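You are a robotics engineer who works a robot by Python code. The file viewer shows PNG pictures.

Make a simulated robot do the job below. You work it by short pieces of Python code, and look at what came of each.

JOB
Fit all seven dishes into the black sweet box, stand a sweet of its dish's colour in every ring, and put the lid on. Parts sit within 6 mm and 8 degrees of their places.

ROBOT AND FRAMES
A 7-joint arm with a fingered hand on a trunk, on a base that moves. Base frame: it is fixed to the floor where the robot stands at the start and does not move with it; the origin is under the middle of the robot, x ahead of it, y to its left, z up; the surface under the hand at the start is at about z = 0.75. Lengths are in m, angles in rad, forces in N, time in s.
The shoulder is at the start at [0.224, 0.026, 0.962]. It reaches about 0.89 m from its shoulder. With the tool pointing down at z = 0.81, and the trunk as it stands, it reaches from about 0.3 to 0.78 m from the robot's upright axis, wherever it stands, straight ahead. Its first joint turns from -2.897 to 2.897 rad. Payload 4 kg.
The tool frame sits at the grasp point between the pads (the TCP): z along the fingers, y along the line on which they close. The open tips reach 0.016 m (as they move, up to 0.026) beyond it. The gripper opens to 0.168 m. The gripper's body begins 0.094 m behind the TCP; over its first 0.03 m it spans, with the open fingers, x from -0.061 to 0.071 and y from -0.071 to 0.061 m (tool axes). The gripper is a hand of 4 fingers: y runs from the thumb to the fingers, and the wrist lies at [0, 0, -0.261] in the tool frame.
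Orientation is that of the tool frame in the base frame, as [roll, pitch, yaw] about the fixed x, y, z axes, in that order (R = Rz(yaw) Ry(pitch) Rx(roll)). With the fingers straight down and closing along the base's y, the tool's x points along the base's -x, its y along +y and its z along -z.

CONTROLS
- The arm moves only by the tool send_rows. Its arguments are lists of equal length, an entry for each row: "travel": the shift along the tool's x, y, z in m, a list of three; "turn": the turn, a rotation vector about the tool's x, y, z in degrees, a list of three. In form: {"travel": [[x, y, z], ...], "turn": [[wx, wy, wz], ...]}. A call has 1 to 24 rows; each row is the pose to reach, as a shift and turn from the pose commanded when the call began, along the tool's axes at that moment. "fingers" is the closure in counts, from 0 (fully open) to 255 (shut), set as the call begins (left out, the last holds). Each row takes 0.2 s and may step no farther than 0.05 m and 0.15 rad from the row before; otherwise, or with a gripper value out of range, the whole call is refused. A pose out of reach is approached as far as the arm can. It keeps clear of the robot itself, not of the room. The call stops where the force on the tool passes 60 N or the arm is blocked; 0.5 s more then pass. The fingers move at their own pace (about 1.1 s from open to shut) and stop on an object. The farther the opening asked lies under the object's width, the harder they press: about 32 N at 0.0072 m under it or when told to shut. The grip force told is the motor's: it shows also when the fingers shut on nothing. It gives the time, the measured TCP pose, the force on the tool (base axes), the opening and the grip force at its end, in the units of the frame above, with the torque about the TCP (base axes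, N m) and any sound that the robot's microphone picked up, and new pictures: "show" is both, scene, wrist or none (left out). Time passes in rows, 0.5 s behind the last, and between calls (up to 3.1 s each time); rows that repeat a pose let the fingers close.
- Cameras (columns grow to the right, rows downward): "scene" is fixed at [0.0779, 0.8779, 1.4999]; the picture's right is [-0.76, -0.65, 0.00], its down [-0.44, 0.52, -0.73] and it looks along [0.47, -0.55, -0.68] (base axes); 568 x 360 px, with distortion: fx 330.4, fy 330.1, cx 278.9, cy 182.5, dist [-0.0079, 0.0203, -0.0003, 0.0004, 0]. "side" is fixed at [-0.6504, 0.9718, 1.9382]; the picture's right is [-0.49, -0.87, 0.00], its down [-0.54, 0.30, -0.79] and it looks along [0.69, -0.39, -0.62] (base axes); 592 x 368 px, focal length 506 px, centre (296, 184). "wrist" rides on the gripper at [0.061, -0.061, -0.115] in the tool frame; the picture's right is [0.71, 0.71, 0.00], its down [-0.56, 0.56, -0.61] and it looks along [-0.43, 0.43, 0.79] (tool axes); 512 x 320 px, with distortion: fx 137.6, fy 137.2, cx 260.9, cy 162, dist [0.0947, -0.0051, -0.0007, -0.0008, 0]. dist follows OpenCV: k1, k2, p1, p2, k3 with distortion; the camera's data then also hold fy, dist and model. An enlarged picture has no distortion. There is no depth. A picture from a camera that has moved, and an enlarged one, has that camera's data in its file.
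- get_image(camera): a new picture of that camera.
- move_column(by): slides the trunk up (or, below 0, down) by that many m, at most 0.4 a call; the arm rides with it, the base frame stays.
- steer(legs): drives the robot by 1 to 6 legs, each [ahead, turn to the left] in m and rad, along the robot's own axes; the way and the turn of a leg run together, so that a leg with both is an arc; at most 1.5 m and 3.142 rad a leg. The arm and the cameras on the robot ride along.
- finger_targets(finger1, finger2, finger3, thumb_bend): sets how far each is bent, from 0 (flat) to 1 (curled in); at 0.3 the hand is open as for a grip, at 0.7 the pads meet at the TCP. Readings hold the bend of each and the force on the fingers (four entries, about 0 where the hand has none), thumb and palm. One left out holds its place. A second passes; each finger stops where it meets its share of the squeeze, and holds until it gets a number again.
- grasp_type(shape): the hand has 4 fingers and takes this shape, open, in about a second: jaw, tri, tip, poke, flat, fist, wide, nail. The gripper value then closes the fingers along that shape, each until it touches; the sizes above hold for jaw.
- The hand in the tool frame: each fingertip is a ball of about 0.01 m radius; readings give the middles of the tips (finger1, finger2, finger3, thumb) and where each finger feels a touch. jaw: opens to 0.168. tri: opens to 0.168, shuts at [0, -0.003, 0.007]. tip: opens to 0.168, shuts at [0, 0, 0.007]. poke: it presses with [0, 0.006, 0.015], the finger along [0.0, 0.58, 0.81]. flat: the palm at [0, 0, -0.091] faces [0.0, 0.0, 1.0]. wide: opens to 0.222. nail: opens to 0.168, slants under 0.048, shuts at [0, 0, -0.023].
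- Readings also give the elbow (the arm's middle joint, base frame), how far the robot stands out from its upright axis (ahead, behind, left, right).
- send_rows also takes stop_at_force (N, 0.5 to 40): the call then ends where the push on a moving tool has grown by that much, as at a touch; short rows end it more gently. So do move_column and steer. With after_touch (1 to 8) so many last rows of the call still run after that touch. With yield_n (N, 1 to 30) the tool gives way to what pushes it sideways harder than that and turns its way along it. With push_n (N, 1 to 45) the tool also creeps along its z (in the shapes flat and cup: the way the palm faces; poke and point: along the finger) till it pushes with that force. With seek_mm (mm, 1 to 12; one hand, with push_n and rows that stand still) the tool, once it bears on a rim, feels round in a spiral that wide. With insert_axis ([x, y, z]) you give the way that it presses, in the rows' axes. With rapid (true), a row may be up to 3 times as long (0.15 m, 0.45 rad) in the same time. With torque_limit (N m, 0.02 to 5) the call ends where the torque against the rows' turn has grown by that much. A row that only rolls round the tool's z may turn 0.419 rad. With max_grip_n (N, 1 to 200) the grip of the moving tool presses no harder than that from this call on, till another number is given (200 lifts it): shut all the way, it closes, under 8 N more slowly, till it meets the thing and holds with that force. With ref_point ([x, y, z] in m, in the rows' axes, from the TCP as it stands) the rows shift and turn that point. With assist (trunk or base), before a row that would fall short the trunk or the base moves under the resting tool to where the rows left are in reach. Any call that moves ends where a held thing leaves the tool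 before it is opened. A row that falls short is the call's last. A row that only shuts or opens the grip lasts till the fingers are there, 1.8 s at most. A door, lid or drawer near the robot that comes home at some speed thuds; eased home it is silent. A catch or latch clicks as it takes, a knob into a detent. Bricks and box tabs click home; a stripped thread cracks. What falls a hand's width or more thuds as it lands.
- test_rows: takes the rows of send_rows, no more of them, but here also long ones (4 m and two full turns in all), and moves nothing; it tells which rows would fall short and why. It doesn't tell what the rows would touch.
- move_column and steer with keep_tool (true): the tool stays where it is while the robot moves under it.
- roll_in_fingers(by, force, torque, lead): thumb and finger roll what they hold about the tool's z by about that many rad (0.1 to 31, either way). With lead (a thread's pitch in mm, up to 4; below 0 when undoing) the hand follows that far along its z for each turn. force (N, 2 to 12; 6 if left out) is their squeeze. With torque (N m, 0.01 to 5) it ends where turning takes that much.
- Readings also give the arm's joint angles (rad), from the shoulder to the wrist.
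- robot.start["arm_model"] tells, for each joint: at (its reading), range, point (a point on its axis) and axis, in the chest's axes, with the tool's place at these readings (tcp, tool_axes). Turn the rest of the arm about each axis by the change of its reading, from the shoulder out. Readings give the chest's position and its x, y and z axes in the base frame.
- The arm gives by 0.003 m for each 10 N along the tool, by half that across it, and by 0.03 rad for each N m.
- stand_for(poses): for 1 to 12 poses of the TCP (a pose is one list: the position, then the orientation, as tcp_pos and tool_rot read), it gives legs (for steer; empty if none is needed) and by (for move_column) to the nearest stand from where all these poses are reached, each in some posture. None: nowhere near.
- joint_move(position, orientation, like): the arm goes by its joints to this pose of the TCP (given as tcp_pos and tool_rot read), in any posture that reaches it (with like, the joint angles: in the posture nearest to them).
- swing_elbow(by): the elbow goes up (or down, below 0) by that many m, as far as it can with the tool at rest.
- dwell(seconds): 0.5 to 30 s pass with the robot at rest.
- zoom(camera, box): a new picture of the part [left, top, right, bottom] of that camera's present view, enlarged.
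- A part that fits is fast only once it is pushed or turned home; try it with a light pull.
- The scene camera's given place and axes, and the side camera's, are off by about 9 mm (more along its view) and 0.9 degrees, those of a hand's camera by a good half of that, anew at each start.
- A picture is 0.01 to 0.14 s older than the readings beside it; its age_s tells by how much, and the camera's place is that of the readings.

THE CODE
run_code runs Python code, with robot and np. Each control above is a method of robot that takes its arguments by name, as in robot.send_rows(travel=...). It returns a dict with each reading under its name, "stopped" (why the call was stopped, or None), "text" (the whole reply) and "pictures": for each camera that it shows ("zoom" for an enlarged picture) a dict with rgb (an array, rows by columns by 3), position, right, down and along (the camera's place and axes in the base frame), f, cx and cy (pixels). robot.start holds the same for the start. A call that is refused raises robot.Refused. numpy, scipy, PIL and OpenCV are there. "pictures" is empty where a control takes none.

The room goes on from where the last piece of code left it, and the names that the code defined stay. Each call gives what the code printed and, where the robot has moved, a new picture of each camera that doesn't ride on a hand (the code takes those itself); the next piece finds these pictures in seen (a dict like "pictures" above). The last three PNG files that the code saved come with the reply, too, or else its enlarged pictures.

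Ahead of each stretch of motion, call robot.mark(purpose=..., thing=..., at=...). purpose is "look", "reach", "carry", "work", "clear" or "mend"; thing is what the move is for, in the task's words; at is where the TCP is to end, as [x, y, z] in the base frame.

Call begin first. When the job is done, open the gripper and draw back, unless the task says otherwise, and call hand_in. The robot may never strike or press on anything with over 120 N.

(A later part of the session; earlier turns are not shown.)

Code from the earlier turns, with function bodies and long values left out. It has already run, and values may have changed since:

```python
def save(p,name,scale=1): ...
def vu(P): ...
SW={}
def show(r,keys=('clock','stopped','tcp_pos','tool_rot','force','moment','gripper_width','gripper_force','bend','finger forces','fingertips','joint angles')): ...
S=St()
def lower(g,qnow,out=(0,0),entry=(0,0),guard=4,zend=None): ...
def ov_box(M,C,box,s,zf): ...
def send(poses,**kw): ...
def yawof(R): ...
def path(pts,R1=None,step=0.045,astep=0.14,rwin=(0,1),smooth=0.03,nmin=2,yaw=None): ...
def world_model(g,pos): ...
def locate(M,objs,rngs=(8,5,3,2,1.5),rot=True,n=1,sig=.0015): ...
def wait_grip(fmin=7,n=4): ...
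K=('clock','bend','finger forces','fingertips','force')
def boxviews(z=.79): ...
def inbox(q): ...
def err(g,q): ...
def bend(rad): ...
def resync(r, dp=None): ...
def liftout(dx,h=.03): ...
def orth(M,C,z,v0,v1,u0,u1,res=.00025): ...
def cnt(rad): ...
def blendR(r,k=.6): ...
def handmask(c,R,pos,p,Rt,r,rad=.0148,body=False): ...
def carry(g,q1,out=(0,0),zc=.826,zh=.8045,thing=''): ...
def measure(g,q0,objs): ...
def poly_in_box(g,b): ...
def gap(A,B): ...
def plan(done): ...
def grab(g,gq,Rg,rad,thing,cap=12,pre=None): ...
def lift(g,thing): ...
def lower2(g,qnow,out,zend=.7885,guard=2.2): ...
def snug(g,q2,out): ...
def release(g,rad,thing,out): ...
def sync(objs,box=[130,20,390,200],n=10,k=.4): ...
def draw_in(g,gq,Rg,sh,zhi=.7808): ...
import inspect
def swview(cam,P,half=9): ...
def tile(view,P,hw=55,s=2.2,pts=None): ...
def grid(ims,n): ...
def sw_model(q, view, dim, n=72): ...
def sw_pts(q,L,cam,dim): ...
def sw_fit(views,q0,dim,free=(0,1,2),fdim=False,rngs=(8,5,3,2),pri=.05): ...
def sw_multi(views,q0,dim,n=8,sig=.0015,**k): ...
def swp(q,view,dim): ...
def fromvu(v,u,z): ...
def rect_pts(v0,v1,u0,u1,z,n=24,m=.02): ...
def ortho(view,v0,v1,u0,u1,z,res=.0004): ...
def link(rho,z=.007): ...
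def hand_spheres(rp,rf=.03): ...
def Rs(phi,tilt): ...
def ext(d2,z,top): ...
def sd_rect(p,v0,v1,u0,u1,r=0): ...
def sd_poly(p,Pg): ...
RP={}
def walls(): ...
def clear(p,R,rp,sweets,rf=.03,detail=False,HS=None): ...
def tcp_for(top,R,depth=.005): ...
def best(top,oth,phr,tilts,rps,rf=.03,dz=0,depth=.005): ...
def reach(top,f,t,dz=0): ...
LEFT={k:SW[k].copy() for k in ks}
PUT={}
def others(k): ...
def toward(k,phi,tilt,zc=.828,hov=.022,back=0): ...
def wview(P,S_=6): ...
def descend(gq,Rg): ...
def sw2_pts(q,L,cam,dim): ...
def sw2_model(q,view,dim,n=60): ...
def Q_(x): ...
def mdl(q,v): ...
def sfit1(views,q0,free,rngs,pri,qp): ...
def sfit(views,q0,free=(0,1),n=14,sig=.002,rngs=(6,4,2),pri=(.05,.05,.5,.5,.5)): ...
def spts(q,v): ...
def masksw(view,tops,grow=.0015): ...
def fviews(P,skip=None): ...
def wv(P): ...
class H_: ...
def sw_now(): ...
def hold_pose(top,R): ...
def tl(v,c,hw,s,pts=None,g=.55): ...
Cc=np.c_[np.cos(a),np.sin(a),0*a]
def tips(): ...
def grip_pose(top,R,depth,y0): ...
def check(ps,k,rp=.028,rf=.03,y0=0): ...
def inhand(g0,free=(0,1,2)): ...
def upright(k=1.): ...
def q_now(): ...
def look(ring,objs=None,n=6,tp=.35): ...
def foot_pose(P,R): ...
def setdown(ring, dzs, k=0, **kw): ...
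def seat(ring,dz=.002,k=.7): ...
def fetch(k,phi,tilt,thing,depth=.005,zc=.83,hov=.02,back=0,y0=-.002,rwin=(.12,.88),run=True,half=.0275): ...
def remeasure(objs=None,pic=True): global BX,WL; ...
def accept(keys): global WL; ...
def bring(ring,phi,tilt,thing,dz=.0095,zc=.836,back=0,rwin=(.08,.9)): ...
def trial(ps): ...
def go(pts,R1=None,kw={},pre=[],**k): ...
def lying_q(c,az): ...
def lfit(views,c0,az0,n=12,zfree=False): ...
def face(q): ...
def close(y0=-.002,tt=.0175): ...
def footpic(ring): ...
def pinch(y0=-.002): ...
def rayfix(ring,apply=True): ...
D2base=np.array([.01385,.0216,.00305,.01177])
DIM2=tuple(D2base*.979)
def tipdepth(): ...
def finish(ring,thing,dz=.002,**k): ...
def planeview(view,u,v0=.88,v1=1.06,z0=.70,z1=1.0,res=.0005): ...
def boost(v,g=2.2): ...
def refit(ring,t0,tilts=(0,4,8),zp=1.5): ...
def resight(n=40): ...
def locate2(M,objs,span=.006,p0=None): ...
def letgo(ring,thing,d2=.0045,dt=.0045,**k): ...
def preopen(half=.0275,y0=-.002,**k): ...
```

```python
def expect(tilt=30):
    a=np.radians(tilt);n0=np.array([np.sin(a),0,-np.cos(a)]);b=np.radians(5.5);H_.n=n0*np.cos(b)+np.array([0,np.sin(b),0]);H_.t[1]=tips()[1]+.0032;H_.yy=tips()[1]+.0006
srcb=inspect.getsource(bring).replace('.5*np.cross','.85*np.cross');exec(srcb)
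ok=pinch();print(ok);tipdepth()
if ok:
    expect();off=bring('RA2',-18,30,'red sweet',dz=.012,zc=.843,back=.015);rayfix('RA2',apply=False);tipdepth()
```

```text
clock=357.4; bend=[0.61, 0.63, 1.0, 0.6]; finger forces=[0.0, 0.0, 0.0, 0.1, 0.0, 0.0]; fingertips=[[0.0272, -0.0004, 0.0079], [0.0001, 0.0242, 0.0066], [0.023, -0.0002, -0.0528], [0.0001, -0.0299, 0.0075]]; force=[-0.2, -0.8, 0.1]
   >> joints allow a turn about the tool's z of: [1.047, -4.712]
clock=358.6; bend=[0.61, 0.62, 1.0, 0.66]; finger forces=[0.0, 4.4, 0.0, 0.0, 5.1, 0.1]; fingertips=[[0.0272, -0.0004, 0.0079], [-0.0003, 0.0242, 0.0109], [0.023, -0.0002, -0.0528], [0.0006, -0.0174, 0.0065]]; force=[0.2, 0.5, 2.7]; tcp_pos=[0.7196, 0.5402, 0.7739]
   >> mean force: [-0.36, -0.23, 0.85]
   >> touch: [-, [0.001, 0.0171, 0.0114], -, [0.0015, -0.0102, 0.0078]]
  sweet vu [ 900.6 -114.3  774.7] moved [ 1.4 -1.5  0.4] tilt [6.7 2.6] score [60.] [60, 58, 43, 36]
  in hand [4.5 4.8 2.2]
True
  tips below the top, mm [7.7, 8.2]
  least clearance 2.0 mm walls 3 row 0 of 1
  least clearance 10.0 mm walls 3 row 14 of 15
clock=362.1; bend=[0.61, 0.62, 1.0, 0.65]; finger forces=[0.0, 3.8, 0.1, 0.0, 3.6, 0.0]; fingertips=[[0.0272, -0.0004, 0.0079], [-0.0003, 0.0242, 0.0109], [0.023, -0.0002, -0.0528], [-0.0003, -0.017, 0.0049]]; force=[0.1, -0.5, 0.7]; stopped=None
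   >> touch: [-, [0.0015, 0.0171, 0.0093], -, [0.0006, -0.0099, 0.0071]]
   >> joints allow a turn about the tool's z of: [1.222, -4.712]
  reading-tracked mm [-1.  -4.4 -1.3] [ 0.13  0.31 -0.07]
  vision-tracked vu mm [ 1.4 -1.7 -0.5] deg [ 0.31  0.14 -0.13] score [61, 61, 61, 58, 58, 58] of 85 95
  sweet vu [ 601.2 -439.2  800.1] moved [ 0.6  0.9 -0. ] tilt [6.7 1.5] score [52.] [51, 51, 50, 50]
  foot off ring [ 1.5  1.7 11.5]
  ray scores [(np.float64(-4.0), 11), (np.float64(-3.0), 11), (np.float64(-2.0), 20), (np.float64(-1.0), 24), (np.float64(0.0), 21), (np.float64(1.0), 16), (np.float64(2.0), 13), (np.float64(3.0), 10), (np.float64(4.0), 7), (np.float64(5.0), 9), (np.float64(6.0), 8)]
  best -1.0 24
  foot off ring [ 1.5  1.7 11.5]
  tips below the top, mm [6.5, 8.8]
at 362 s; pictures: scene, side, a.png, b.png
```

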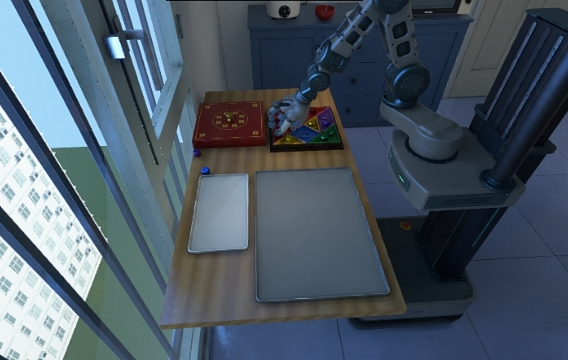

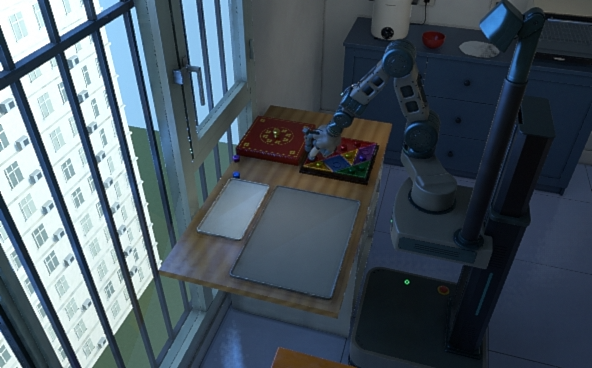

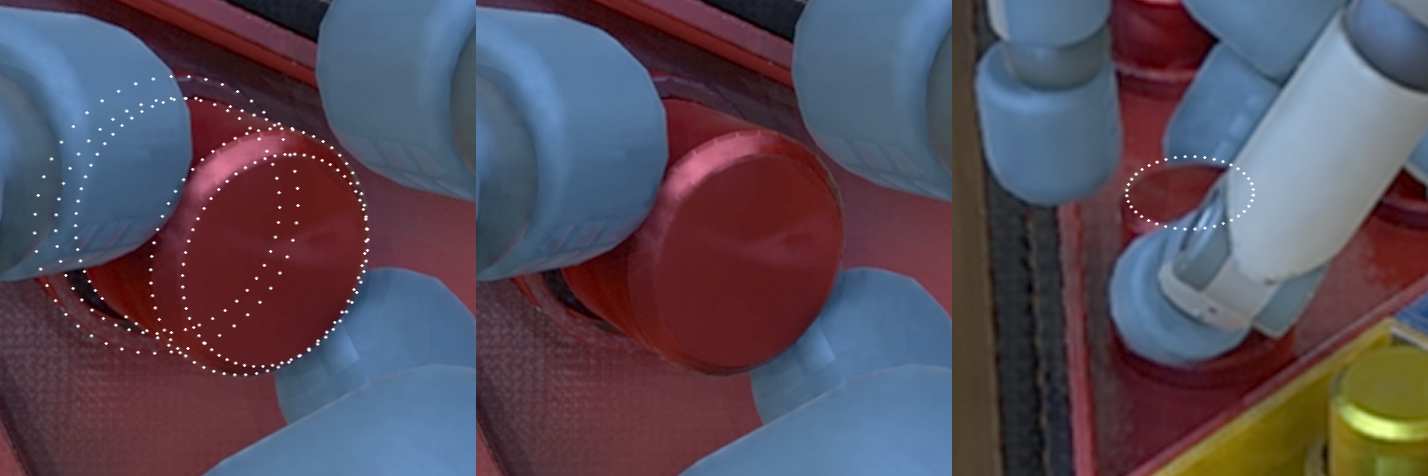

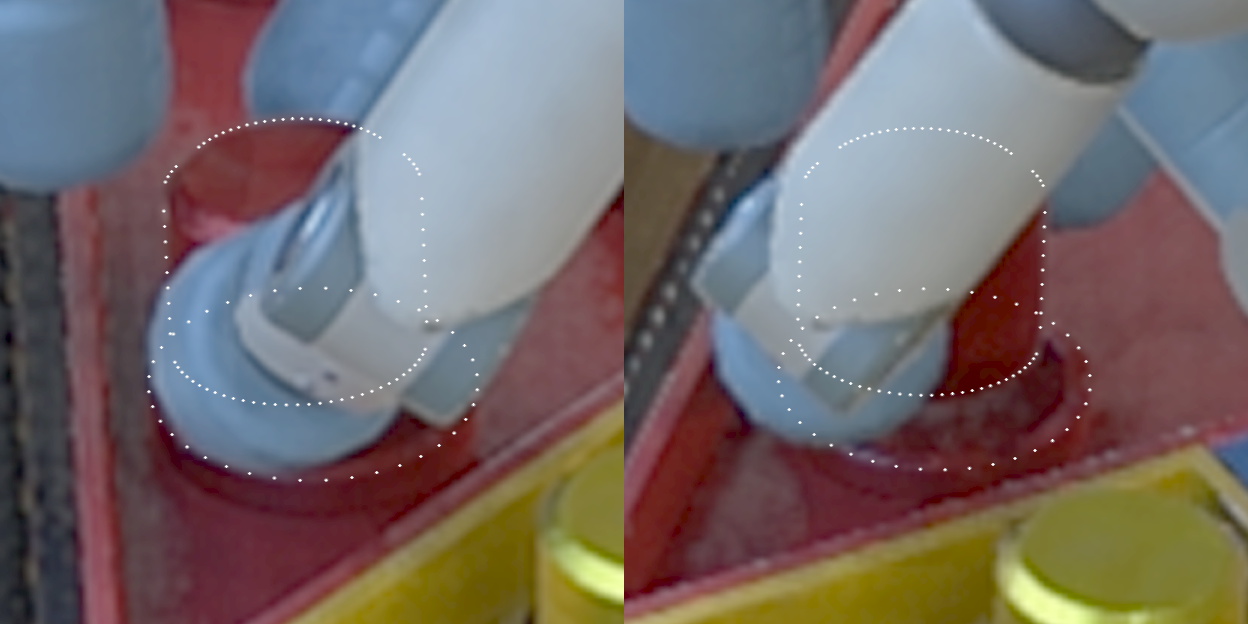

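```python
r=setdown('RA2',(.0102,.009,.008,.0074),k=.75)
off=look('RA2');rayfix('RA2',apply=False);tipdepth()
```

```text
clock=363.3; bend=[0.61, 0.62, 1.0, 0.65]; finger forces=[0.0, 3.7, 0.1, 0.0, 3.6, 0.0]; fingertips=[[0.0272, -0.0004, 0.0079], [-0.0003, 0.0242, 0.0109], [0.023, -0.0002, -0.0528], [-0.0003, -0.017, 0.0049]]; force=[-0.1, 1.3, -0.5]; stopped=None; tcp_pos=[0.7278, 0.1015, 0.7948]
   >> touch: [-, [0.0008, 0.0165, 0.0101], -, [0.0009, -0.01, 0.0074]]
   >> joints allow a turn about the tool's z of: [1.047, -4.887]
  vision-tracked vu mm [-0.5 -1.7  0.9] deg [-0.28  0.1  -0.19] score [60, 59, 59, 59, 52, 52] of 94 107
  sweet vu [ 598.7 -440.9  796.9] moved [-0.  -0.  -0.1] tilt [1.6 0.3] score [48.] [48, 48, 48, 46]
  foot off ring [-0.5 -1.7  8.3]
  ray scores [(np.float64(-4.0), 16), (np.float64(-3.0), 17), (np.float64(-2.0), 18), (np.float64(-1.0), 23), (np.float64(0.0), 24), (np.float64(1.0), 19), (np.float64(2.0), 16), (np.float64(3.0), 13), (np.float64(4.0), 12), (np.float64(5.0), 9), (np.float64(6.0), 8)]
  best -0.5 24
  foot off ring [-0.5 -1.7  8.3]
  tips below the top, mm [6.4, 8.9]
at 363 s; pictures: scene, side, a.png, b.png
```

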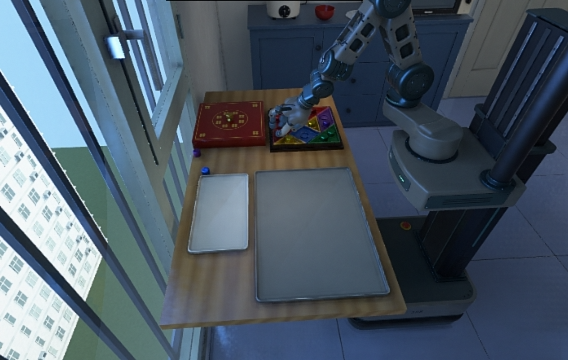

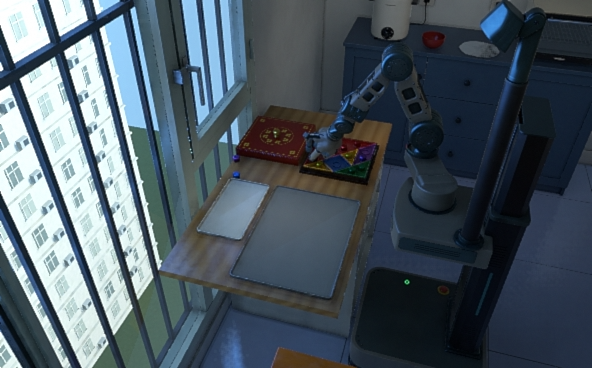

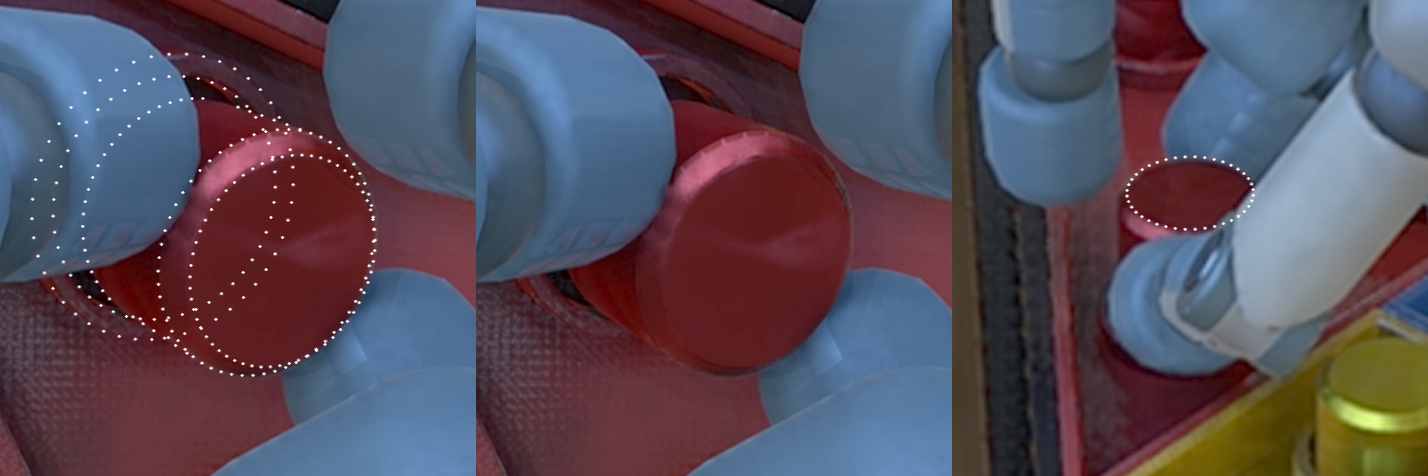

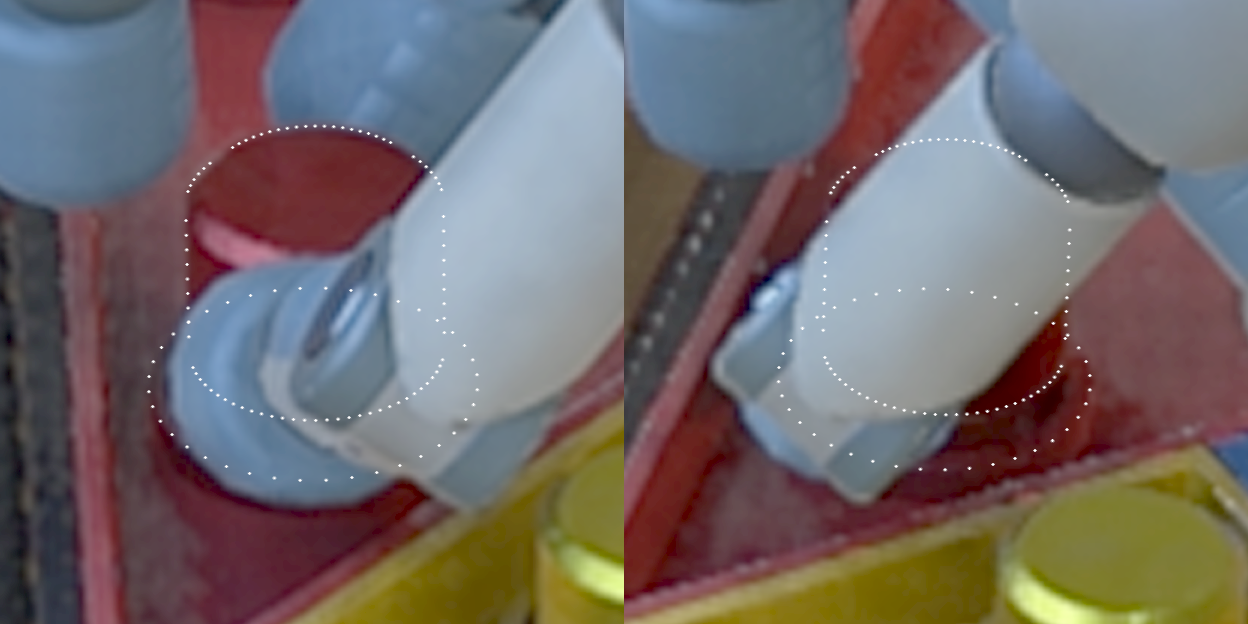

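```python
H_.t=H_.t+S.R.T@fromvu(0,.0003,0)
rp,yy=tips();check([(foot_pose(RP['RA2']+[0,0,.0025],S.R),S.R)],'r1',rp,.028,yy);check([(foot_pose(RP['RA2']+[0,0,.0025],S.R),S.R)],'r1',rp+.004,.028,yy)
off=seat('RA2',.0025,k=0);rayfix('RA2',apply=False)
```

```text
least clearance 1.4 mm walls 3 row 0 of 1
  least clearance 0.1 mm walls 3 row 0 of 1
clock=364.6; bend=[0.61, 0.62, 1.0, 0.65]; finger forces=[0.0, 3.7, 0.1, 0.0, 3.7, 0.0]; fingertips=[[0.0272, -0.0004, 0.0079], [-0.0003, 0.0242, 0.0109], [0.023, -0.0002, -0.0528], [-0.0003, -0.017, 0.0049]]; force=[-0.7, 0.9, 0.2]; stopped=None; tcp_pos=[0.7257, 0.1033, 0.7892]
   >> touch: [-, [0.0012, 0.0168, 0.0105], -, [0.0017, -0.0091, 0.0074]]
   >> joints allow a turn about the tool's z of: [1.047, -4.887]
  vision-tracked vu mm [ 0.4  1.4 -0.3] deg [ 0.03 -0.06  0.25] score [64, 64, 64, 64, 61, 57] of 102 109
  sweet vu [ 599.6 -437.8  791.1] moved [-0.  -0.1  0.2] tilt [2.  0.5] score [54.] [54, 54, 51, 51]
  foot off ring [0.3 1.5 2.4]
  ray scores [(np.float64(-4.0), 15), (np.float64(-3.0), 14), (np.float64(-2.0), 14), (np.float64(-1.0), 21), (np.float64(0.0), 24), (np.float64(1.0), 20), (np.float64(2.0), 18), (np.float64(3.0), 17), (np.float64(4.0), 11), (np.float64(5.0), 9), (np.float64(6.0), 10)]
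  best 0.0 24
  foot off ring [0.3 1.5 2.4]
at 365 s; pictures: scene, side, a.png, b.png
```

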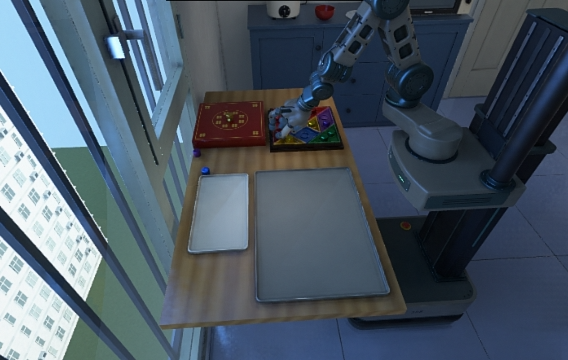

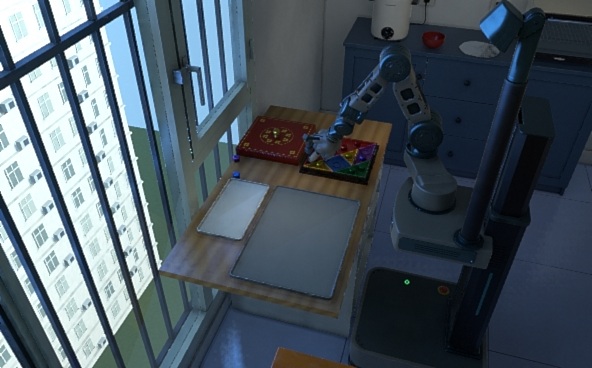

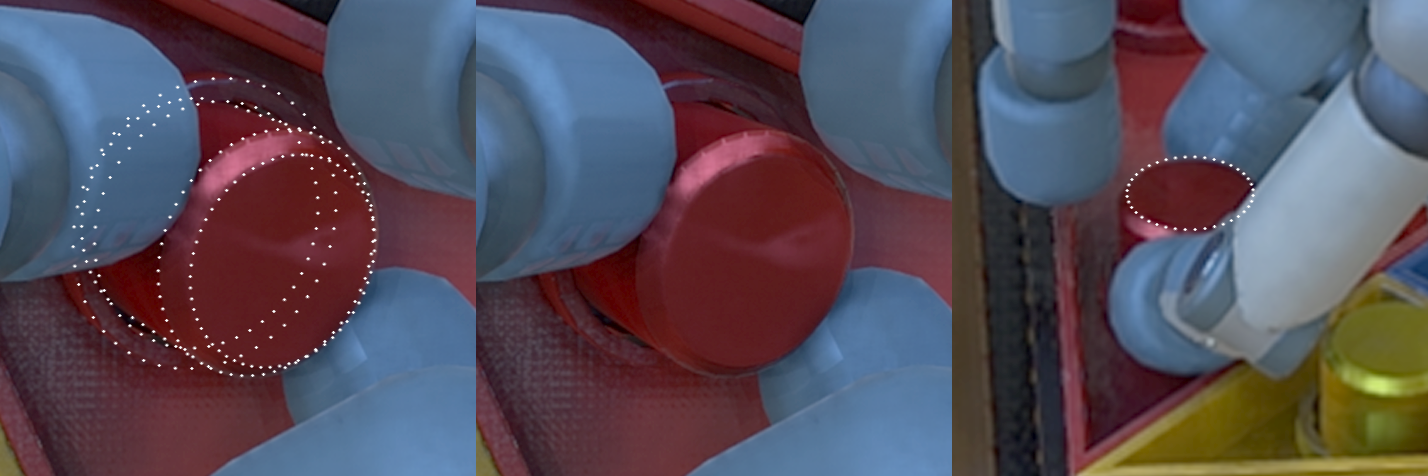

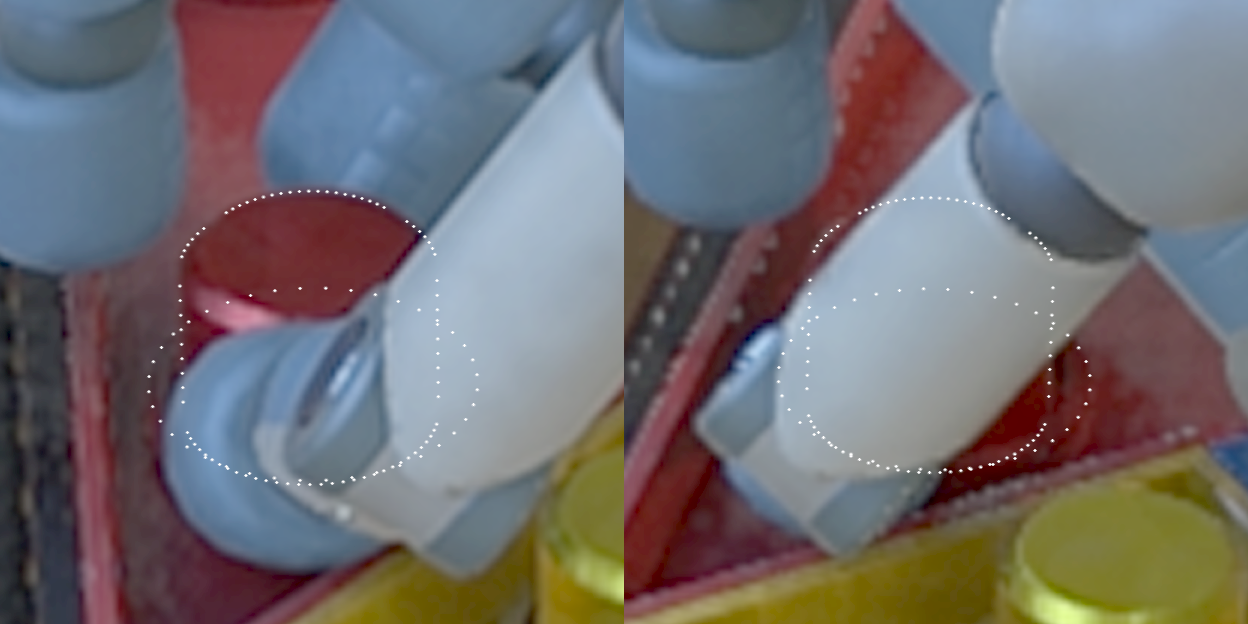

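```python
letgo('RA2','red sweet',d2=.005,dt=.0045)
for k,phr,ts in [('p1',range(-60,-20,5),(30,34,38)),('b1',range(-100,-45,5),(30,)),('b1',range(60,115,5),(30,))]:
    oth={j:p for j,p in LEFT.items() if j!=k and not (k=='p1' and j=='b1')}
    print(k,[(float(a),b,c,d,e) for a,b,c,d,e in best(SW[k],oth,phr,ts,(.021,.028),.028,depth=.0055)[:6]])
print(LEFT.keys())
```

```text
clock=365.8; bend=[0.61, 0.62, 1.0, 0.64]; finger forces=[0.1, 0.9, 0.0, 0.0, 0.0, 0.1]; fingertips=[[0.0272, -0.0004, 0.0079], [-0.0001, 0.0243, 0.0121], [0.023, -0.0002, -0.0528], [0.0001, -0.0226, 0.0065]]; force=[0.9, -2.0, 0.4]
   >> mean force: [0.43, -0.36, 0.06]
   >> touch: [-, [0.0012, 0.0158, 0.0113], -, -]
  sweet vu [ 599.9 -438.   789.9] moved [0.7 0.6 0. ] tilt [0. 0.] score [58.] [58, 58, 58, 58]
  off ring [0.7 0.6 1.2]
p1 [(3.0, -45, 38, 'transom', 4), (1.9, -40, 38, 'lid', 1), (1.2, -40, 34, 'lid', 1), (-1.4, -35, 38, 'lid', 1), (-1.8, -35, 34, 'lid', 1), (-2.5, -35, 30, 'lid', 1)]
b1 [(7.5, -80, 30, 'table', 1), (7.3, -75, 30, 'stray', 3), (6.6, -85, 30, 'transom', 4), (5.4, -90, 30, 'transom', 4), (5.4, -70, 30, 'stray', 3), (3.5, -65, 30, 'stray', 3)]
b1 [(6.7, 90, 30, 'stray', 0), (6.6, 85, 30, 'stray', 0), (4.3, 80, 30, 'stray', 3), (2.2, 95, 30, 'transom', 4), (1.9, 75, 30, 'stray', 3), (-0.3, 70, 30, 'stray', 3)]
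dict_keys(['p1', 'b1'])
at 366 s; pictures: scene, side, a.png
```

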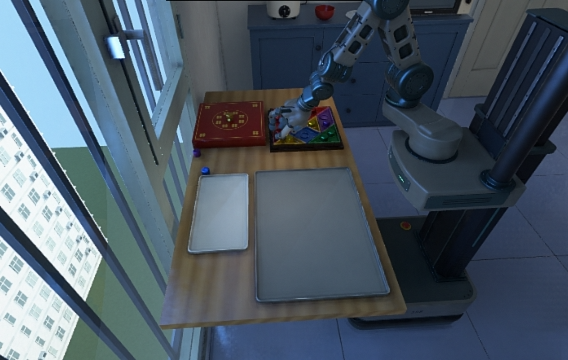

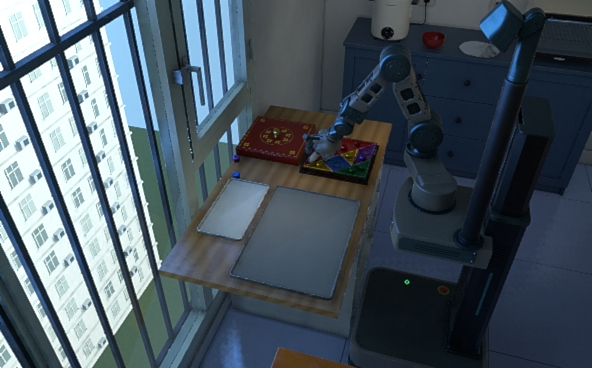

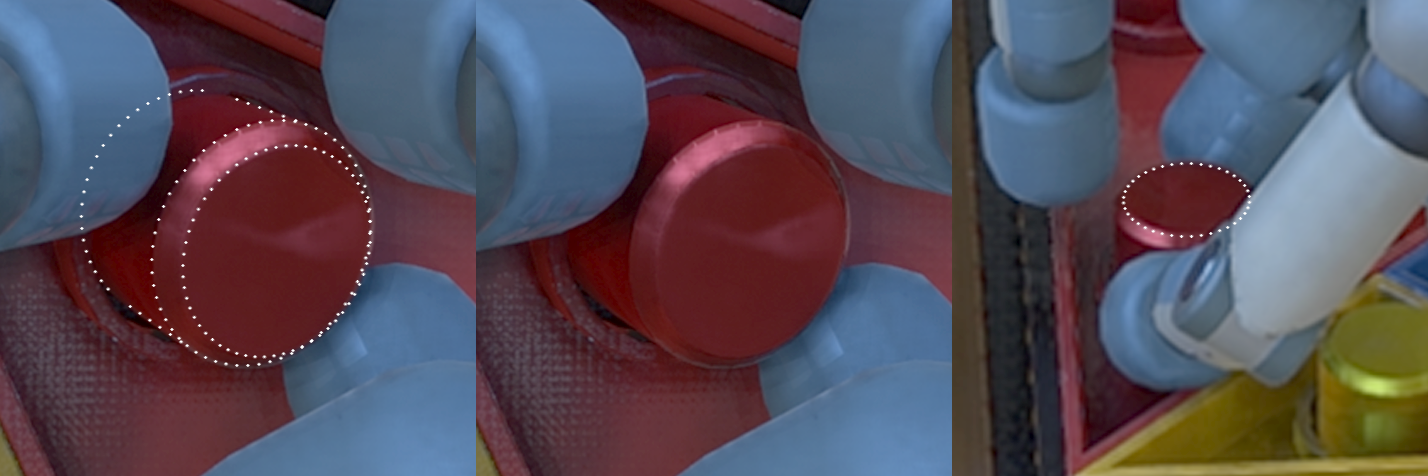

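```python
r=robot.finger_targets(finger2=bend(.0305));S.r=r;show(r,K)
W=wv(RP['RA2']);V=fviews(RP['RA2']);c=RP['RA2']-[0,0,.008]
save(np.hstack([tl(W,c,140,1.7,g=.62),tl(V[0],c,70,3.4,pts=Cc*.0115+PUT['RA2'],g=.62)]),'a.png')
```

```text
clock=367.1; bend=[0.61, 0.58, 1.0, 0.63]; finger forces=[0.1, 0.1, 0.0, 0.1, 0.0, 0.1]; fingertips=[[0.0272, -0.0004, 0.0079], [-0.0002, 0.0345, 0.0094], [0.023, -0.0002, -0.0528], [-0.0001, -0.023, 0.0056]]; force=[0.4, 0.4, -0.3]
   >> mean force: [0.28, -0.24, 0.09]
at 367 s; pictures: scene, side, a.png
```

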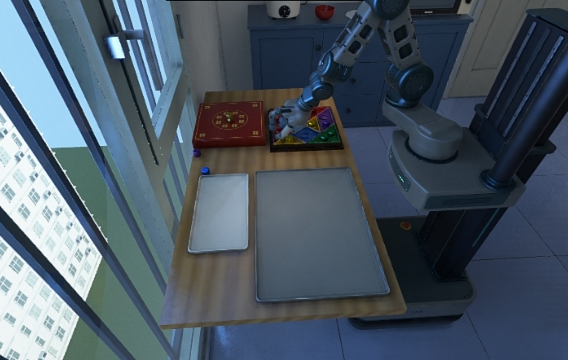

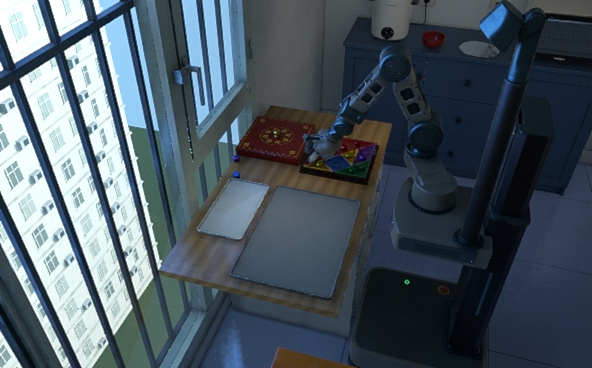

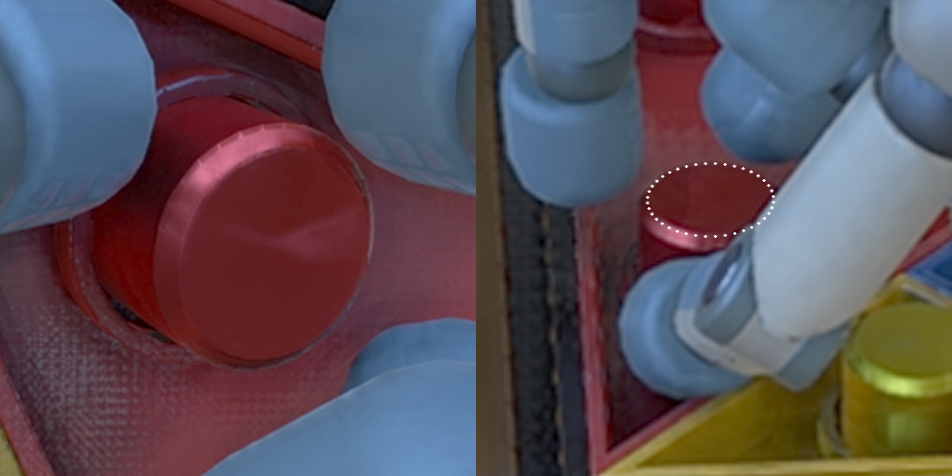

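```python
def leg(p0,R0,pts,R1,**kw):
    sp,sR=S.p,S.R;S.p,S.R=p0,R0;ps=path(pts,R1,**kw);S.p,S.R=sp,sR;return ps
def chain(stops,zc=.838):
    p,R=S.p,S.R;out=[]
    for top,f,t in stops:
        R1=Rs(f,t);p1=tcp_for(top,R1);ps=leg(p,R,[np.r_[p[:2],zc],np.r_[p1[:2],zc],p1],R1,smooth=.025,rwin=(.1,.88))
        idx=np.unique(np.linspace(0,len(ps)-1,24//len(stops)).round().astype(int));out+=[ps[i] for i in idx];p,R=p1,R1
    return trial(out).split('\n')[0][:300]
for st in [[(SW['b1'],-77,30),(RP['B0'],-90,30),(SW['p1'],-44,37),(RP['P0'],-30,37)],[(SW['b1'],-70,30),(RP['B0'],-45,30),(SW['p1'],-44,37),(RP['P0'],-30,37)],[(SW['b1'],88,30),(RP['B0'],0,30),(SW['p1'],-44,37),(RP['P0'],-30,37)],[(SW['p1'],-44,37),(RP['P0'],-30,37),(SW['b1'],-77,30),(RP['B0'],-90,30)]]:
    print([s[1] for s in st],chain(st))
print(S.r['joint angles'])
print([(float(a),b,c,d,e) for a,b,c,d,e in best(RP['B0'],{j:p for j,p in PUT.items()},range(-105,110,15),(30,),(.021,.026),.028,.002,.006)])
print([(float(a),b,c,d,e) for a,b,c,d,e in best(RP['P0'],{j:p for j,p in PUT.items()},range(-39,-20,3),(37,),(.021,.025),.028,.002,.006)])
```

```text
[-77, -90, -44, -30] would fall short: row 5, 6, 7 (row 5: the arm can't take that pose from this posture; short by 0.014 m and 0.035 rad; another posture of the arm reaches the last pose; with assist the robot looks for a place from which the rows are in reach)
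[-70, -45, -44, -30] every row is in reach
[88, 0, -44, -30] would fall short: row 5, 6, 7, 8 (row 5: the arm can't take that pose from this posture; short by 0.034 m and 0.192 rad; another posture of the arm reaches the last pose; with assist the robot looks for a place from which the rows are in reach)
[-44, -30, -77, -90] would fall short: row 17, 18, 19 (row 17: the arm can't take that pose from this posture; short by 0.007 m and 0.017 rad; another posture of the arm reaches the last pose; with assist the robot looks for a place from which the rows are in reach)
[1.185, -1.316, 0.372, 2.375, 0.361, -0.073, 1.918]
[(5.9, -90, 30, 'walls', 3), (5.9, 0, 30, 'walls', 3), (5.9, 90, 30, 'walls', 3), (3.4, -105, 30, 'walls', 1), (3.4, -15, 30, 'walls', 1), (3.4, 75, 30, 'walls', 1), (3.3, -75, 30, 'walls', 3), (3.3, 15, 30, 'walls', 3), (3.3, 105, 30, 'walls', 3), (2.3, -60, 30, 'walls', 3), (2.3, -30, 30, 'walls', 1), (2.3, 30, 30, 'walls', 3), (2.3, 60, 30, 'walls', 1), (2.1, -45, 30, 'walls', 1), (2.1, 45, 30, 'walls', 1)]
[(1.0, -33, 37, 'walls', 1), (0.7, -30, 37, 'P1', 3), (0.5, -36, 37, 'walls', 1), (0.0, -27, 37, 'P1', 3), (-0.3, -39, 37, 'walls', 1), (-0.7, -24, 37, 'P1', 3), (-1.2, -21, 37, 'P1', 3)]
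at 367 s; pictures: scene, side
```

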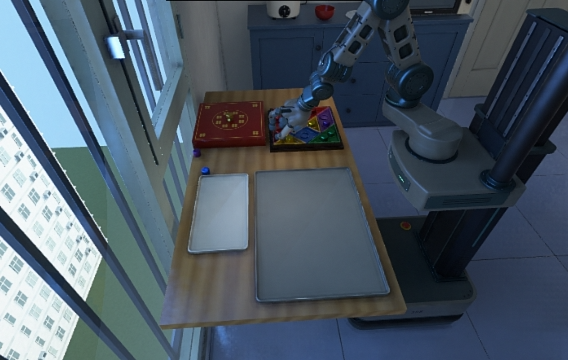

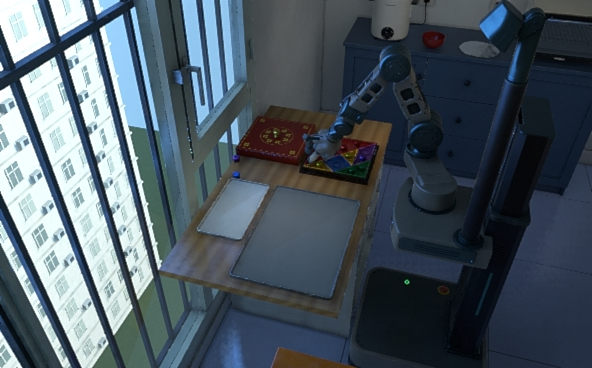

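```python
import inspect
print(type(DIM2), DIM2, D2base)
try:
    DIM2[:]=D2base*0.99
except Exception as e:
    print(e)
print(DIM2)
print(chain([(SW['b1'],-70,30),(RP['B0'],-75,30),(SW['p1'],-44,37),(RP['P0'],-32,37)]))
print(chain([(SW['b1'],-70,30),(RP['B0'],-45,30),(SW['p1'],-44,37),(RP['P0'],-32,37)]))
fetch('b1',-70,30,'blue sweet',depth=.0058,zc=.838,back=.015,run=False)
```

```text
<class 'tuple'> (np.float64(0.013559149999999999), np.float64(0.0211464), np.float64(0.0029859500000000002), np.float64(0.01152283)) [0.0138 0.0216 0.0031 0.0118]
'tuple' object does not support item assignment
(np.float64(0.013559149999999999), np.float64(0.0211464), np.float64(0.0029859500000000002), np.float64(0.01152283))
every row is in reach
every row is in reach
  least clearance 7.2 mm table 1 row 0 of 1
  least clearance 4.9 mm transom 4 row 9 of 11
not run
at 367 s; pictures: scene, side
```

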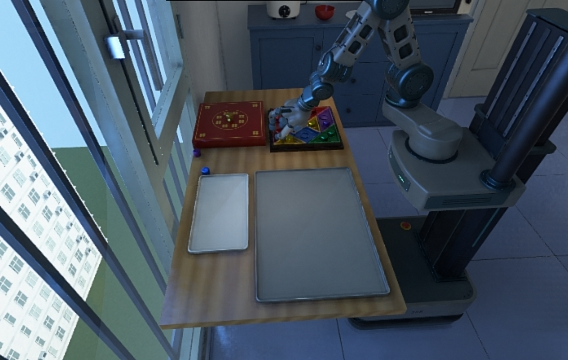

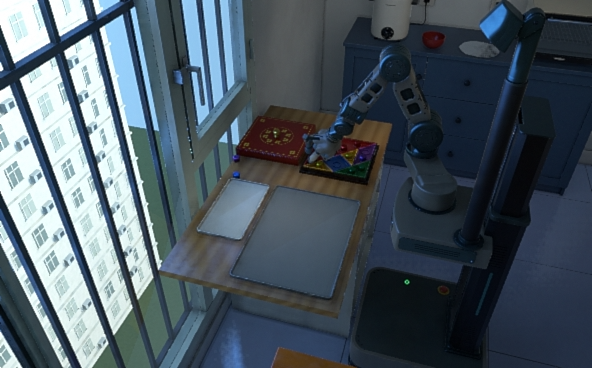

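```python
DIM2=tuple(D2base*0.99)
fetch('b1',-70,30,'blue sweet',depth=.0058,zc=.838,back=.015)
print(S.r['joint angles'] if 'joint angles' in S.r else S.r.keys())
```

```text
least clearance 7.2 mm table 1 row 0 of 1
  least clearance 4.9 mm transom 4 row 9 of 11
clock=370.1; bend=[0.61, 0.6, 1.0, 0.63]; finger forces=[0.0, 0.1, 0.0, 0.0, 0.0, 0.0]; fingertips=[[0.0272, -0.0004, 0.0079], [-0.0004, 0.0318, 0.0066], [0.023, -0.0002, -0.0528], [-0.0001, -0.023, 0.0056]]; force=[-0.4, 0.6, 0.9]; stopped=None
   >> joints allow a turn about the tool's z of: [1.222, -5.236]
  reading-tracked mm [-3.4 -2.9  0.4] [ 0.12 -0.15 -0.09]
clock=371.0; fingertips=[[0.0272, -0.0004, 0.0079], [0.0003, 0.0254, 0.007], [0.023, -0.0002, -0.0528], [-0.0004, -0.0312, 0.0058]]
   >> mean force: [0.17, -0.14, 0.02]
   82 [ 0.6  0.3 -2.8]
   81 [ 0.6  0.3 -2.8]
   81 [ 0.6  0.3 -2.7]
  reading-tracked [-3.  -2.1 -1.7]
[0.091, -0.398, 1.152, 0.846, 0.92, 0.89, 2.299]
at 371 s; pictures: scene, side, b.png
```

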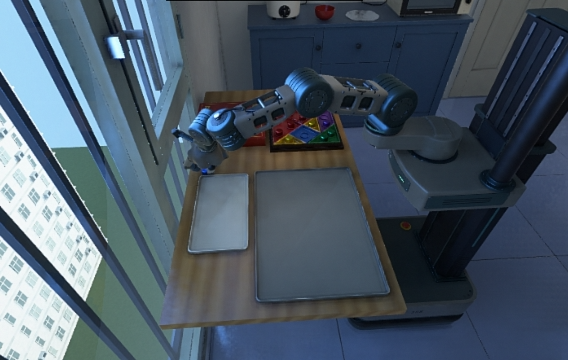

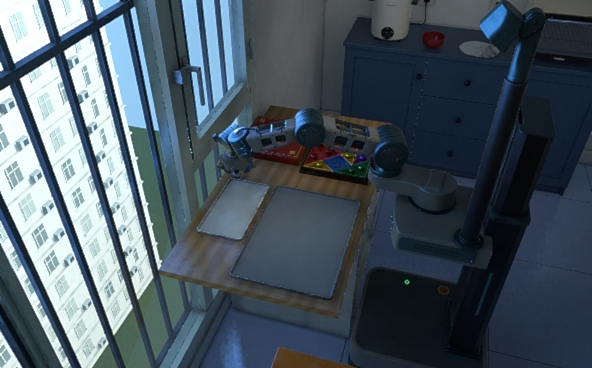

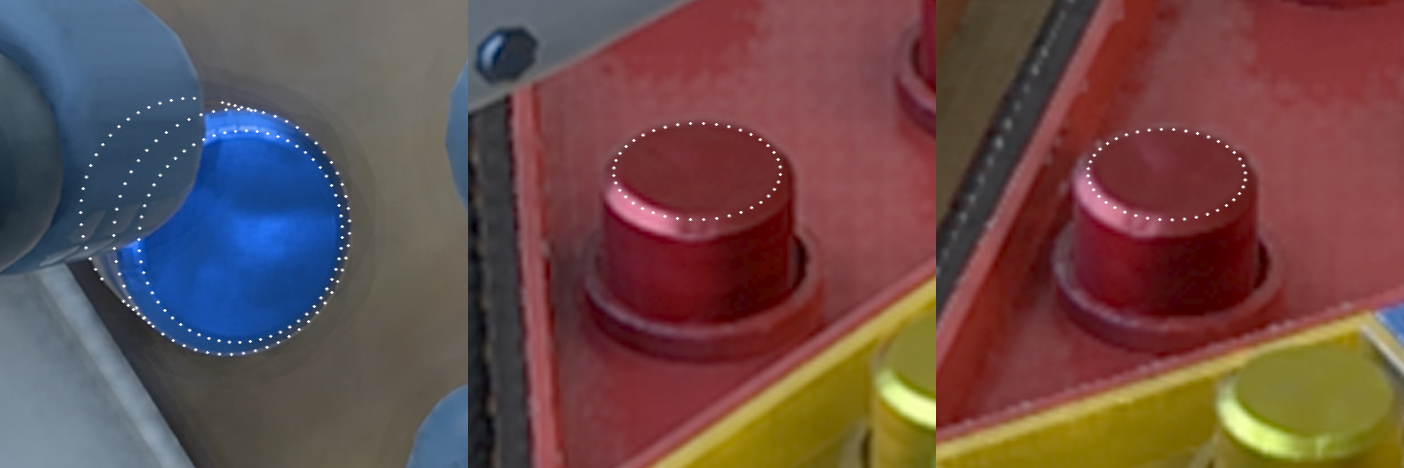

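```python
ok=pinch();print(ok)
R=Rs(-45,30)
for f in (-45,-60,-75,-80,-90): 
    print(f,best(RP['B0'],others('b1'),[f],[25,30,35],[.0225,.028]))
```

```text
clock=372.4; bend=[0.61, 0.63, 1.0, 0.6]; finger forces=[0.0, 0.1, 0.0, 0.0, 0.1, 0.1]; fingertips=[[0.0272, -0.0004, 0.0079], [0.0003, 0.0254, 0.007], [0.023, -0.0002, -0.0528], [-0.0004, -0.0312, 0.0058]]; force=[-0.4, -0.5, -0.4]
   >> joints allow a turn about the tool's z of: [1.047, -5.236]
clock=373.7; bend=[0.61, 0.62, 1.0, 0.67]; finger forces=[0.0, 4.3, 0.0, 0.0, 5.3, 0.0]; fingertips=[[0.0272, -0.0004, 0.0079], [-0.0002, 0.0238, 0.0113], [0.023, -0.0002, -0.0528], [0.0, -0.0182, 0.0068]]; force=[0.2, 0.2, 3.0]; tcp_pos=[0.7878, 0.412, 0.7737]
   >> mean force: [0.05, 0.3, 0.73]
   >> touch: [-, [-0.0006, 0.0159, 0.0084], -, [0.0002, -0.0101, 0.0081]]
  sweet vu [ 852.  -255.4  775.3] moved [-1.   0.2  1. ] tilt [ 0.9 -2.8] score [67.] [67, 67, 67, 67]
  in hand [3.  3.7 0.8]
True
-45 [(np.float64(0.1), -45, 25, 'walls', 1), (np.float64(-0.0), -45, 30, 'walls', 1), (np.float64(-0.2), -45, 35, 'walls', 1)]
-60 [(np.float64(0.5), -60, 25, 'walls', 3), (np.float64(0.3), -60, 30, 'walls', 3), (np.float64(0.1), -60, 35, 'walls', 3)]
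-75 [(np.float64(2.2), -75, 25, 'walls', 3), (np.float64(1.6), -75, 30, 'walls', 3), (np.float64(1.1), -75, 35, 'walls', 3)]
-80 [(np.float64(2.9), -80, 25, 'walls', 3), (np.float64(2.3), -80, 30, 'walls', 3), (np.float64(1.7), -80, 35, 'walls', 3)]
-90 [(np.float64(4.9), -90, 25, 'walls', 3), (np.float64(4.3), -90, 30, 'walls', 3), (np.float64(3.6), -90, 35, 'walls', 3)]
at 374 s; pictures: scene, side, a.png
```

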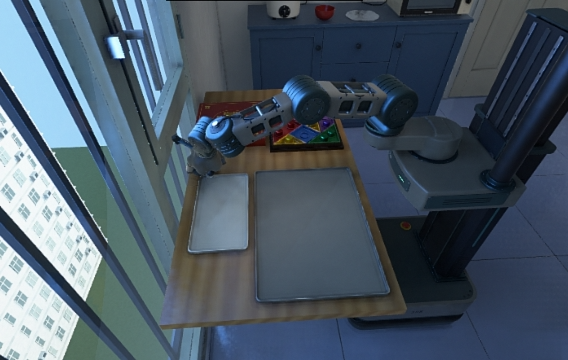

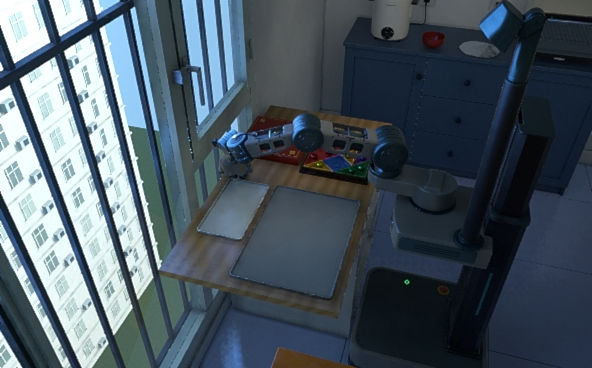

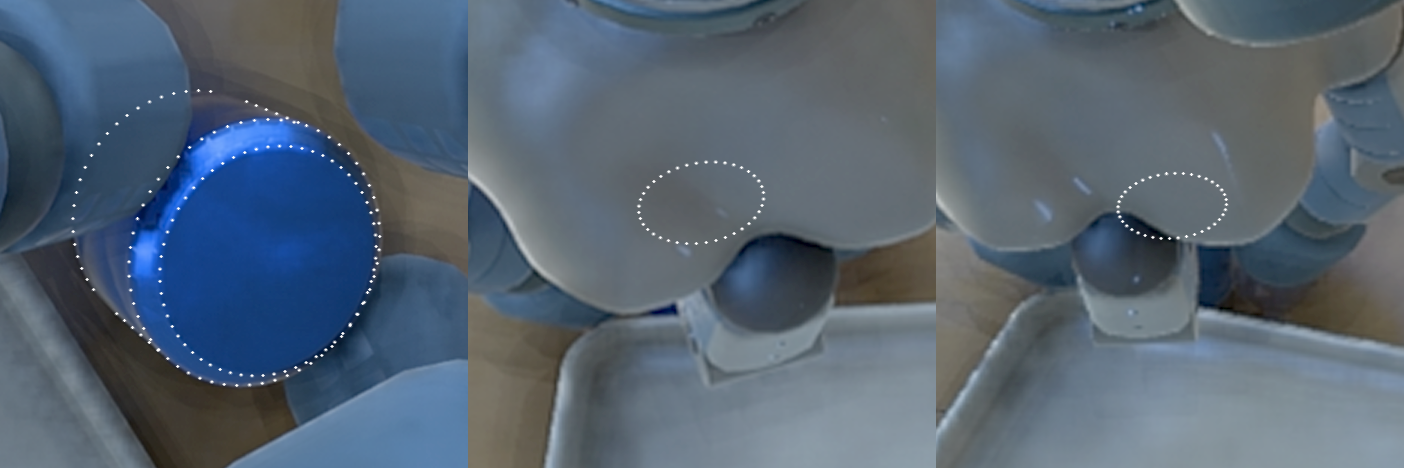

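```python
for f in (-90,-85,-80,0,-10):
    print(f,chain([(RP['B0'],f,30),(SW['p1'],-44,37),(RP['P0'],-32,37)]))
print(best(RP['B0'],others('b1'),range(-100,20,5),[30],[.0225,.028])[:8])
```

```text
-90 every row is in reach
-85 every row is in reach
-80 every row is in reach
0 every row is in reach
-10 every row is in reach
[(np.float64(4.3), -90, 30, 'walls', 3), (np.float64(4.3), 0, 30, 'walls', 3), (np.float64(3.4), -95, 30, 'walls', 1), (np.float64(3.4), -5, 30, 'walls', 1), (np.float64(3.2), -85, 30, 'walls', 3), (np.float64(3.2), 5, 30, 'walls', 3), (np.float64(2.5), -100, 30, 'walls', 1), (np.float64(2.5), -10, 30, 'walls', 1)]
at 374 s; pictures: scene, side
```

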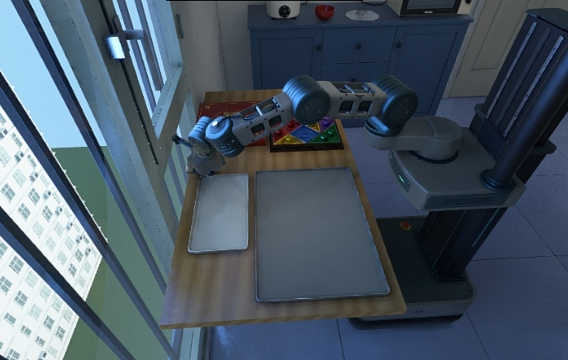

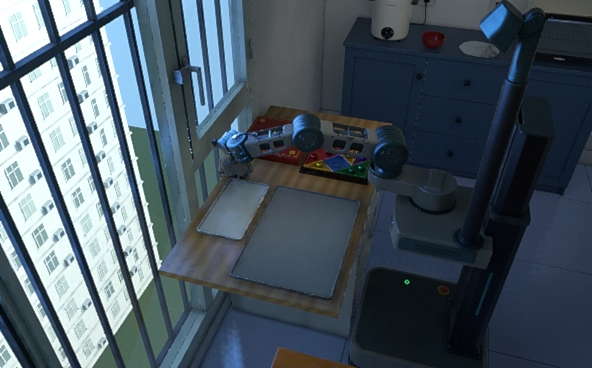

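```python
expect(30)
bring('B0',0,30,'blue sweet',dz=.012,zc=.843,back=.015,rwin=(.15,.9))
print(S.r['joints'] if 'joints' in S.r else '')
```

```text
least clearance 4.2 mm walls 3 row 0 of 1
  least clearance 5.7 mm transom 4 row 1 of 15
clock=377.2; bend=[0.61, 0.62, 1.0, 0.66]; finger forces=[0.1, 4.7, 0.0, 0.0, 4.5, 0.1]; fingertips=[[0.0272, -0.0004, 0.0079], [-0.0005, 0.024, 0.0107], [0.023, -0.0002, -0.0528], [-0.0009, -0.0167, 0.0059]]; force=[0.6, -0.3, 0.5]; stopped=None
   >> touch: [-, [-0.0008, 0.0171, 0.0089], -, [0.001, -0.0103, 0.0065]]
   >> joints allow a turn about the tool's z of: [1.571, -4.363]
  reading-tracked mm [-0.9 -1.6 -3.4] [ 0.2  -0.23  0.15]
  vision-tracked vu mm [ 1.  -0.4 -1.7] deg [ 0.1  -0.08  0.06] score [150, 146, 144, 144, 141, 140] of 233 264
  sweet vu [ 507.3 -425.7  798.3] moved [ 0.2  0.1 -0.8] tilt [3.3 0.6] score [52.] [52, 50, 49, 47]
  foot off ring [0.9 0.3 9.6]
at 377 s; pictures: scene, side, a.png
```

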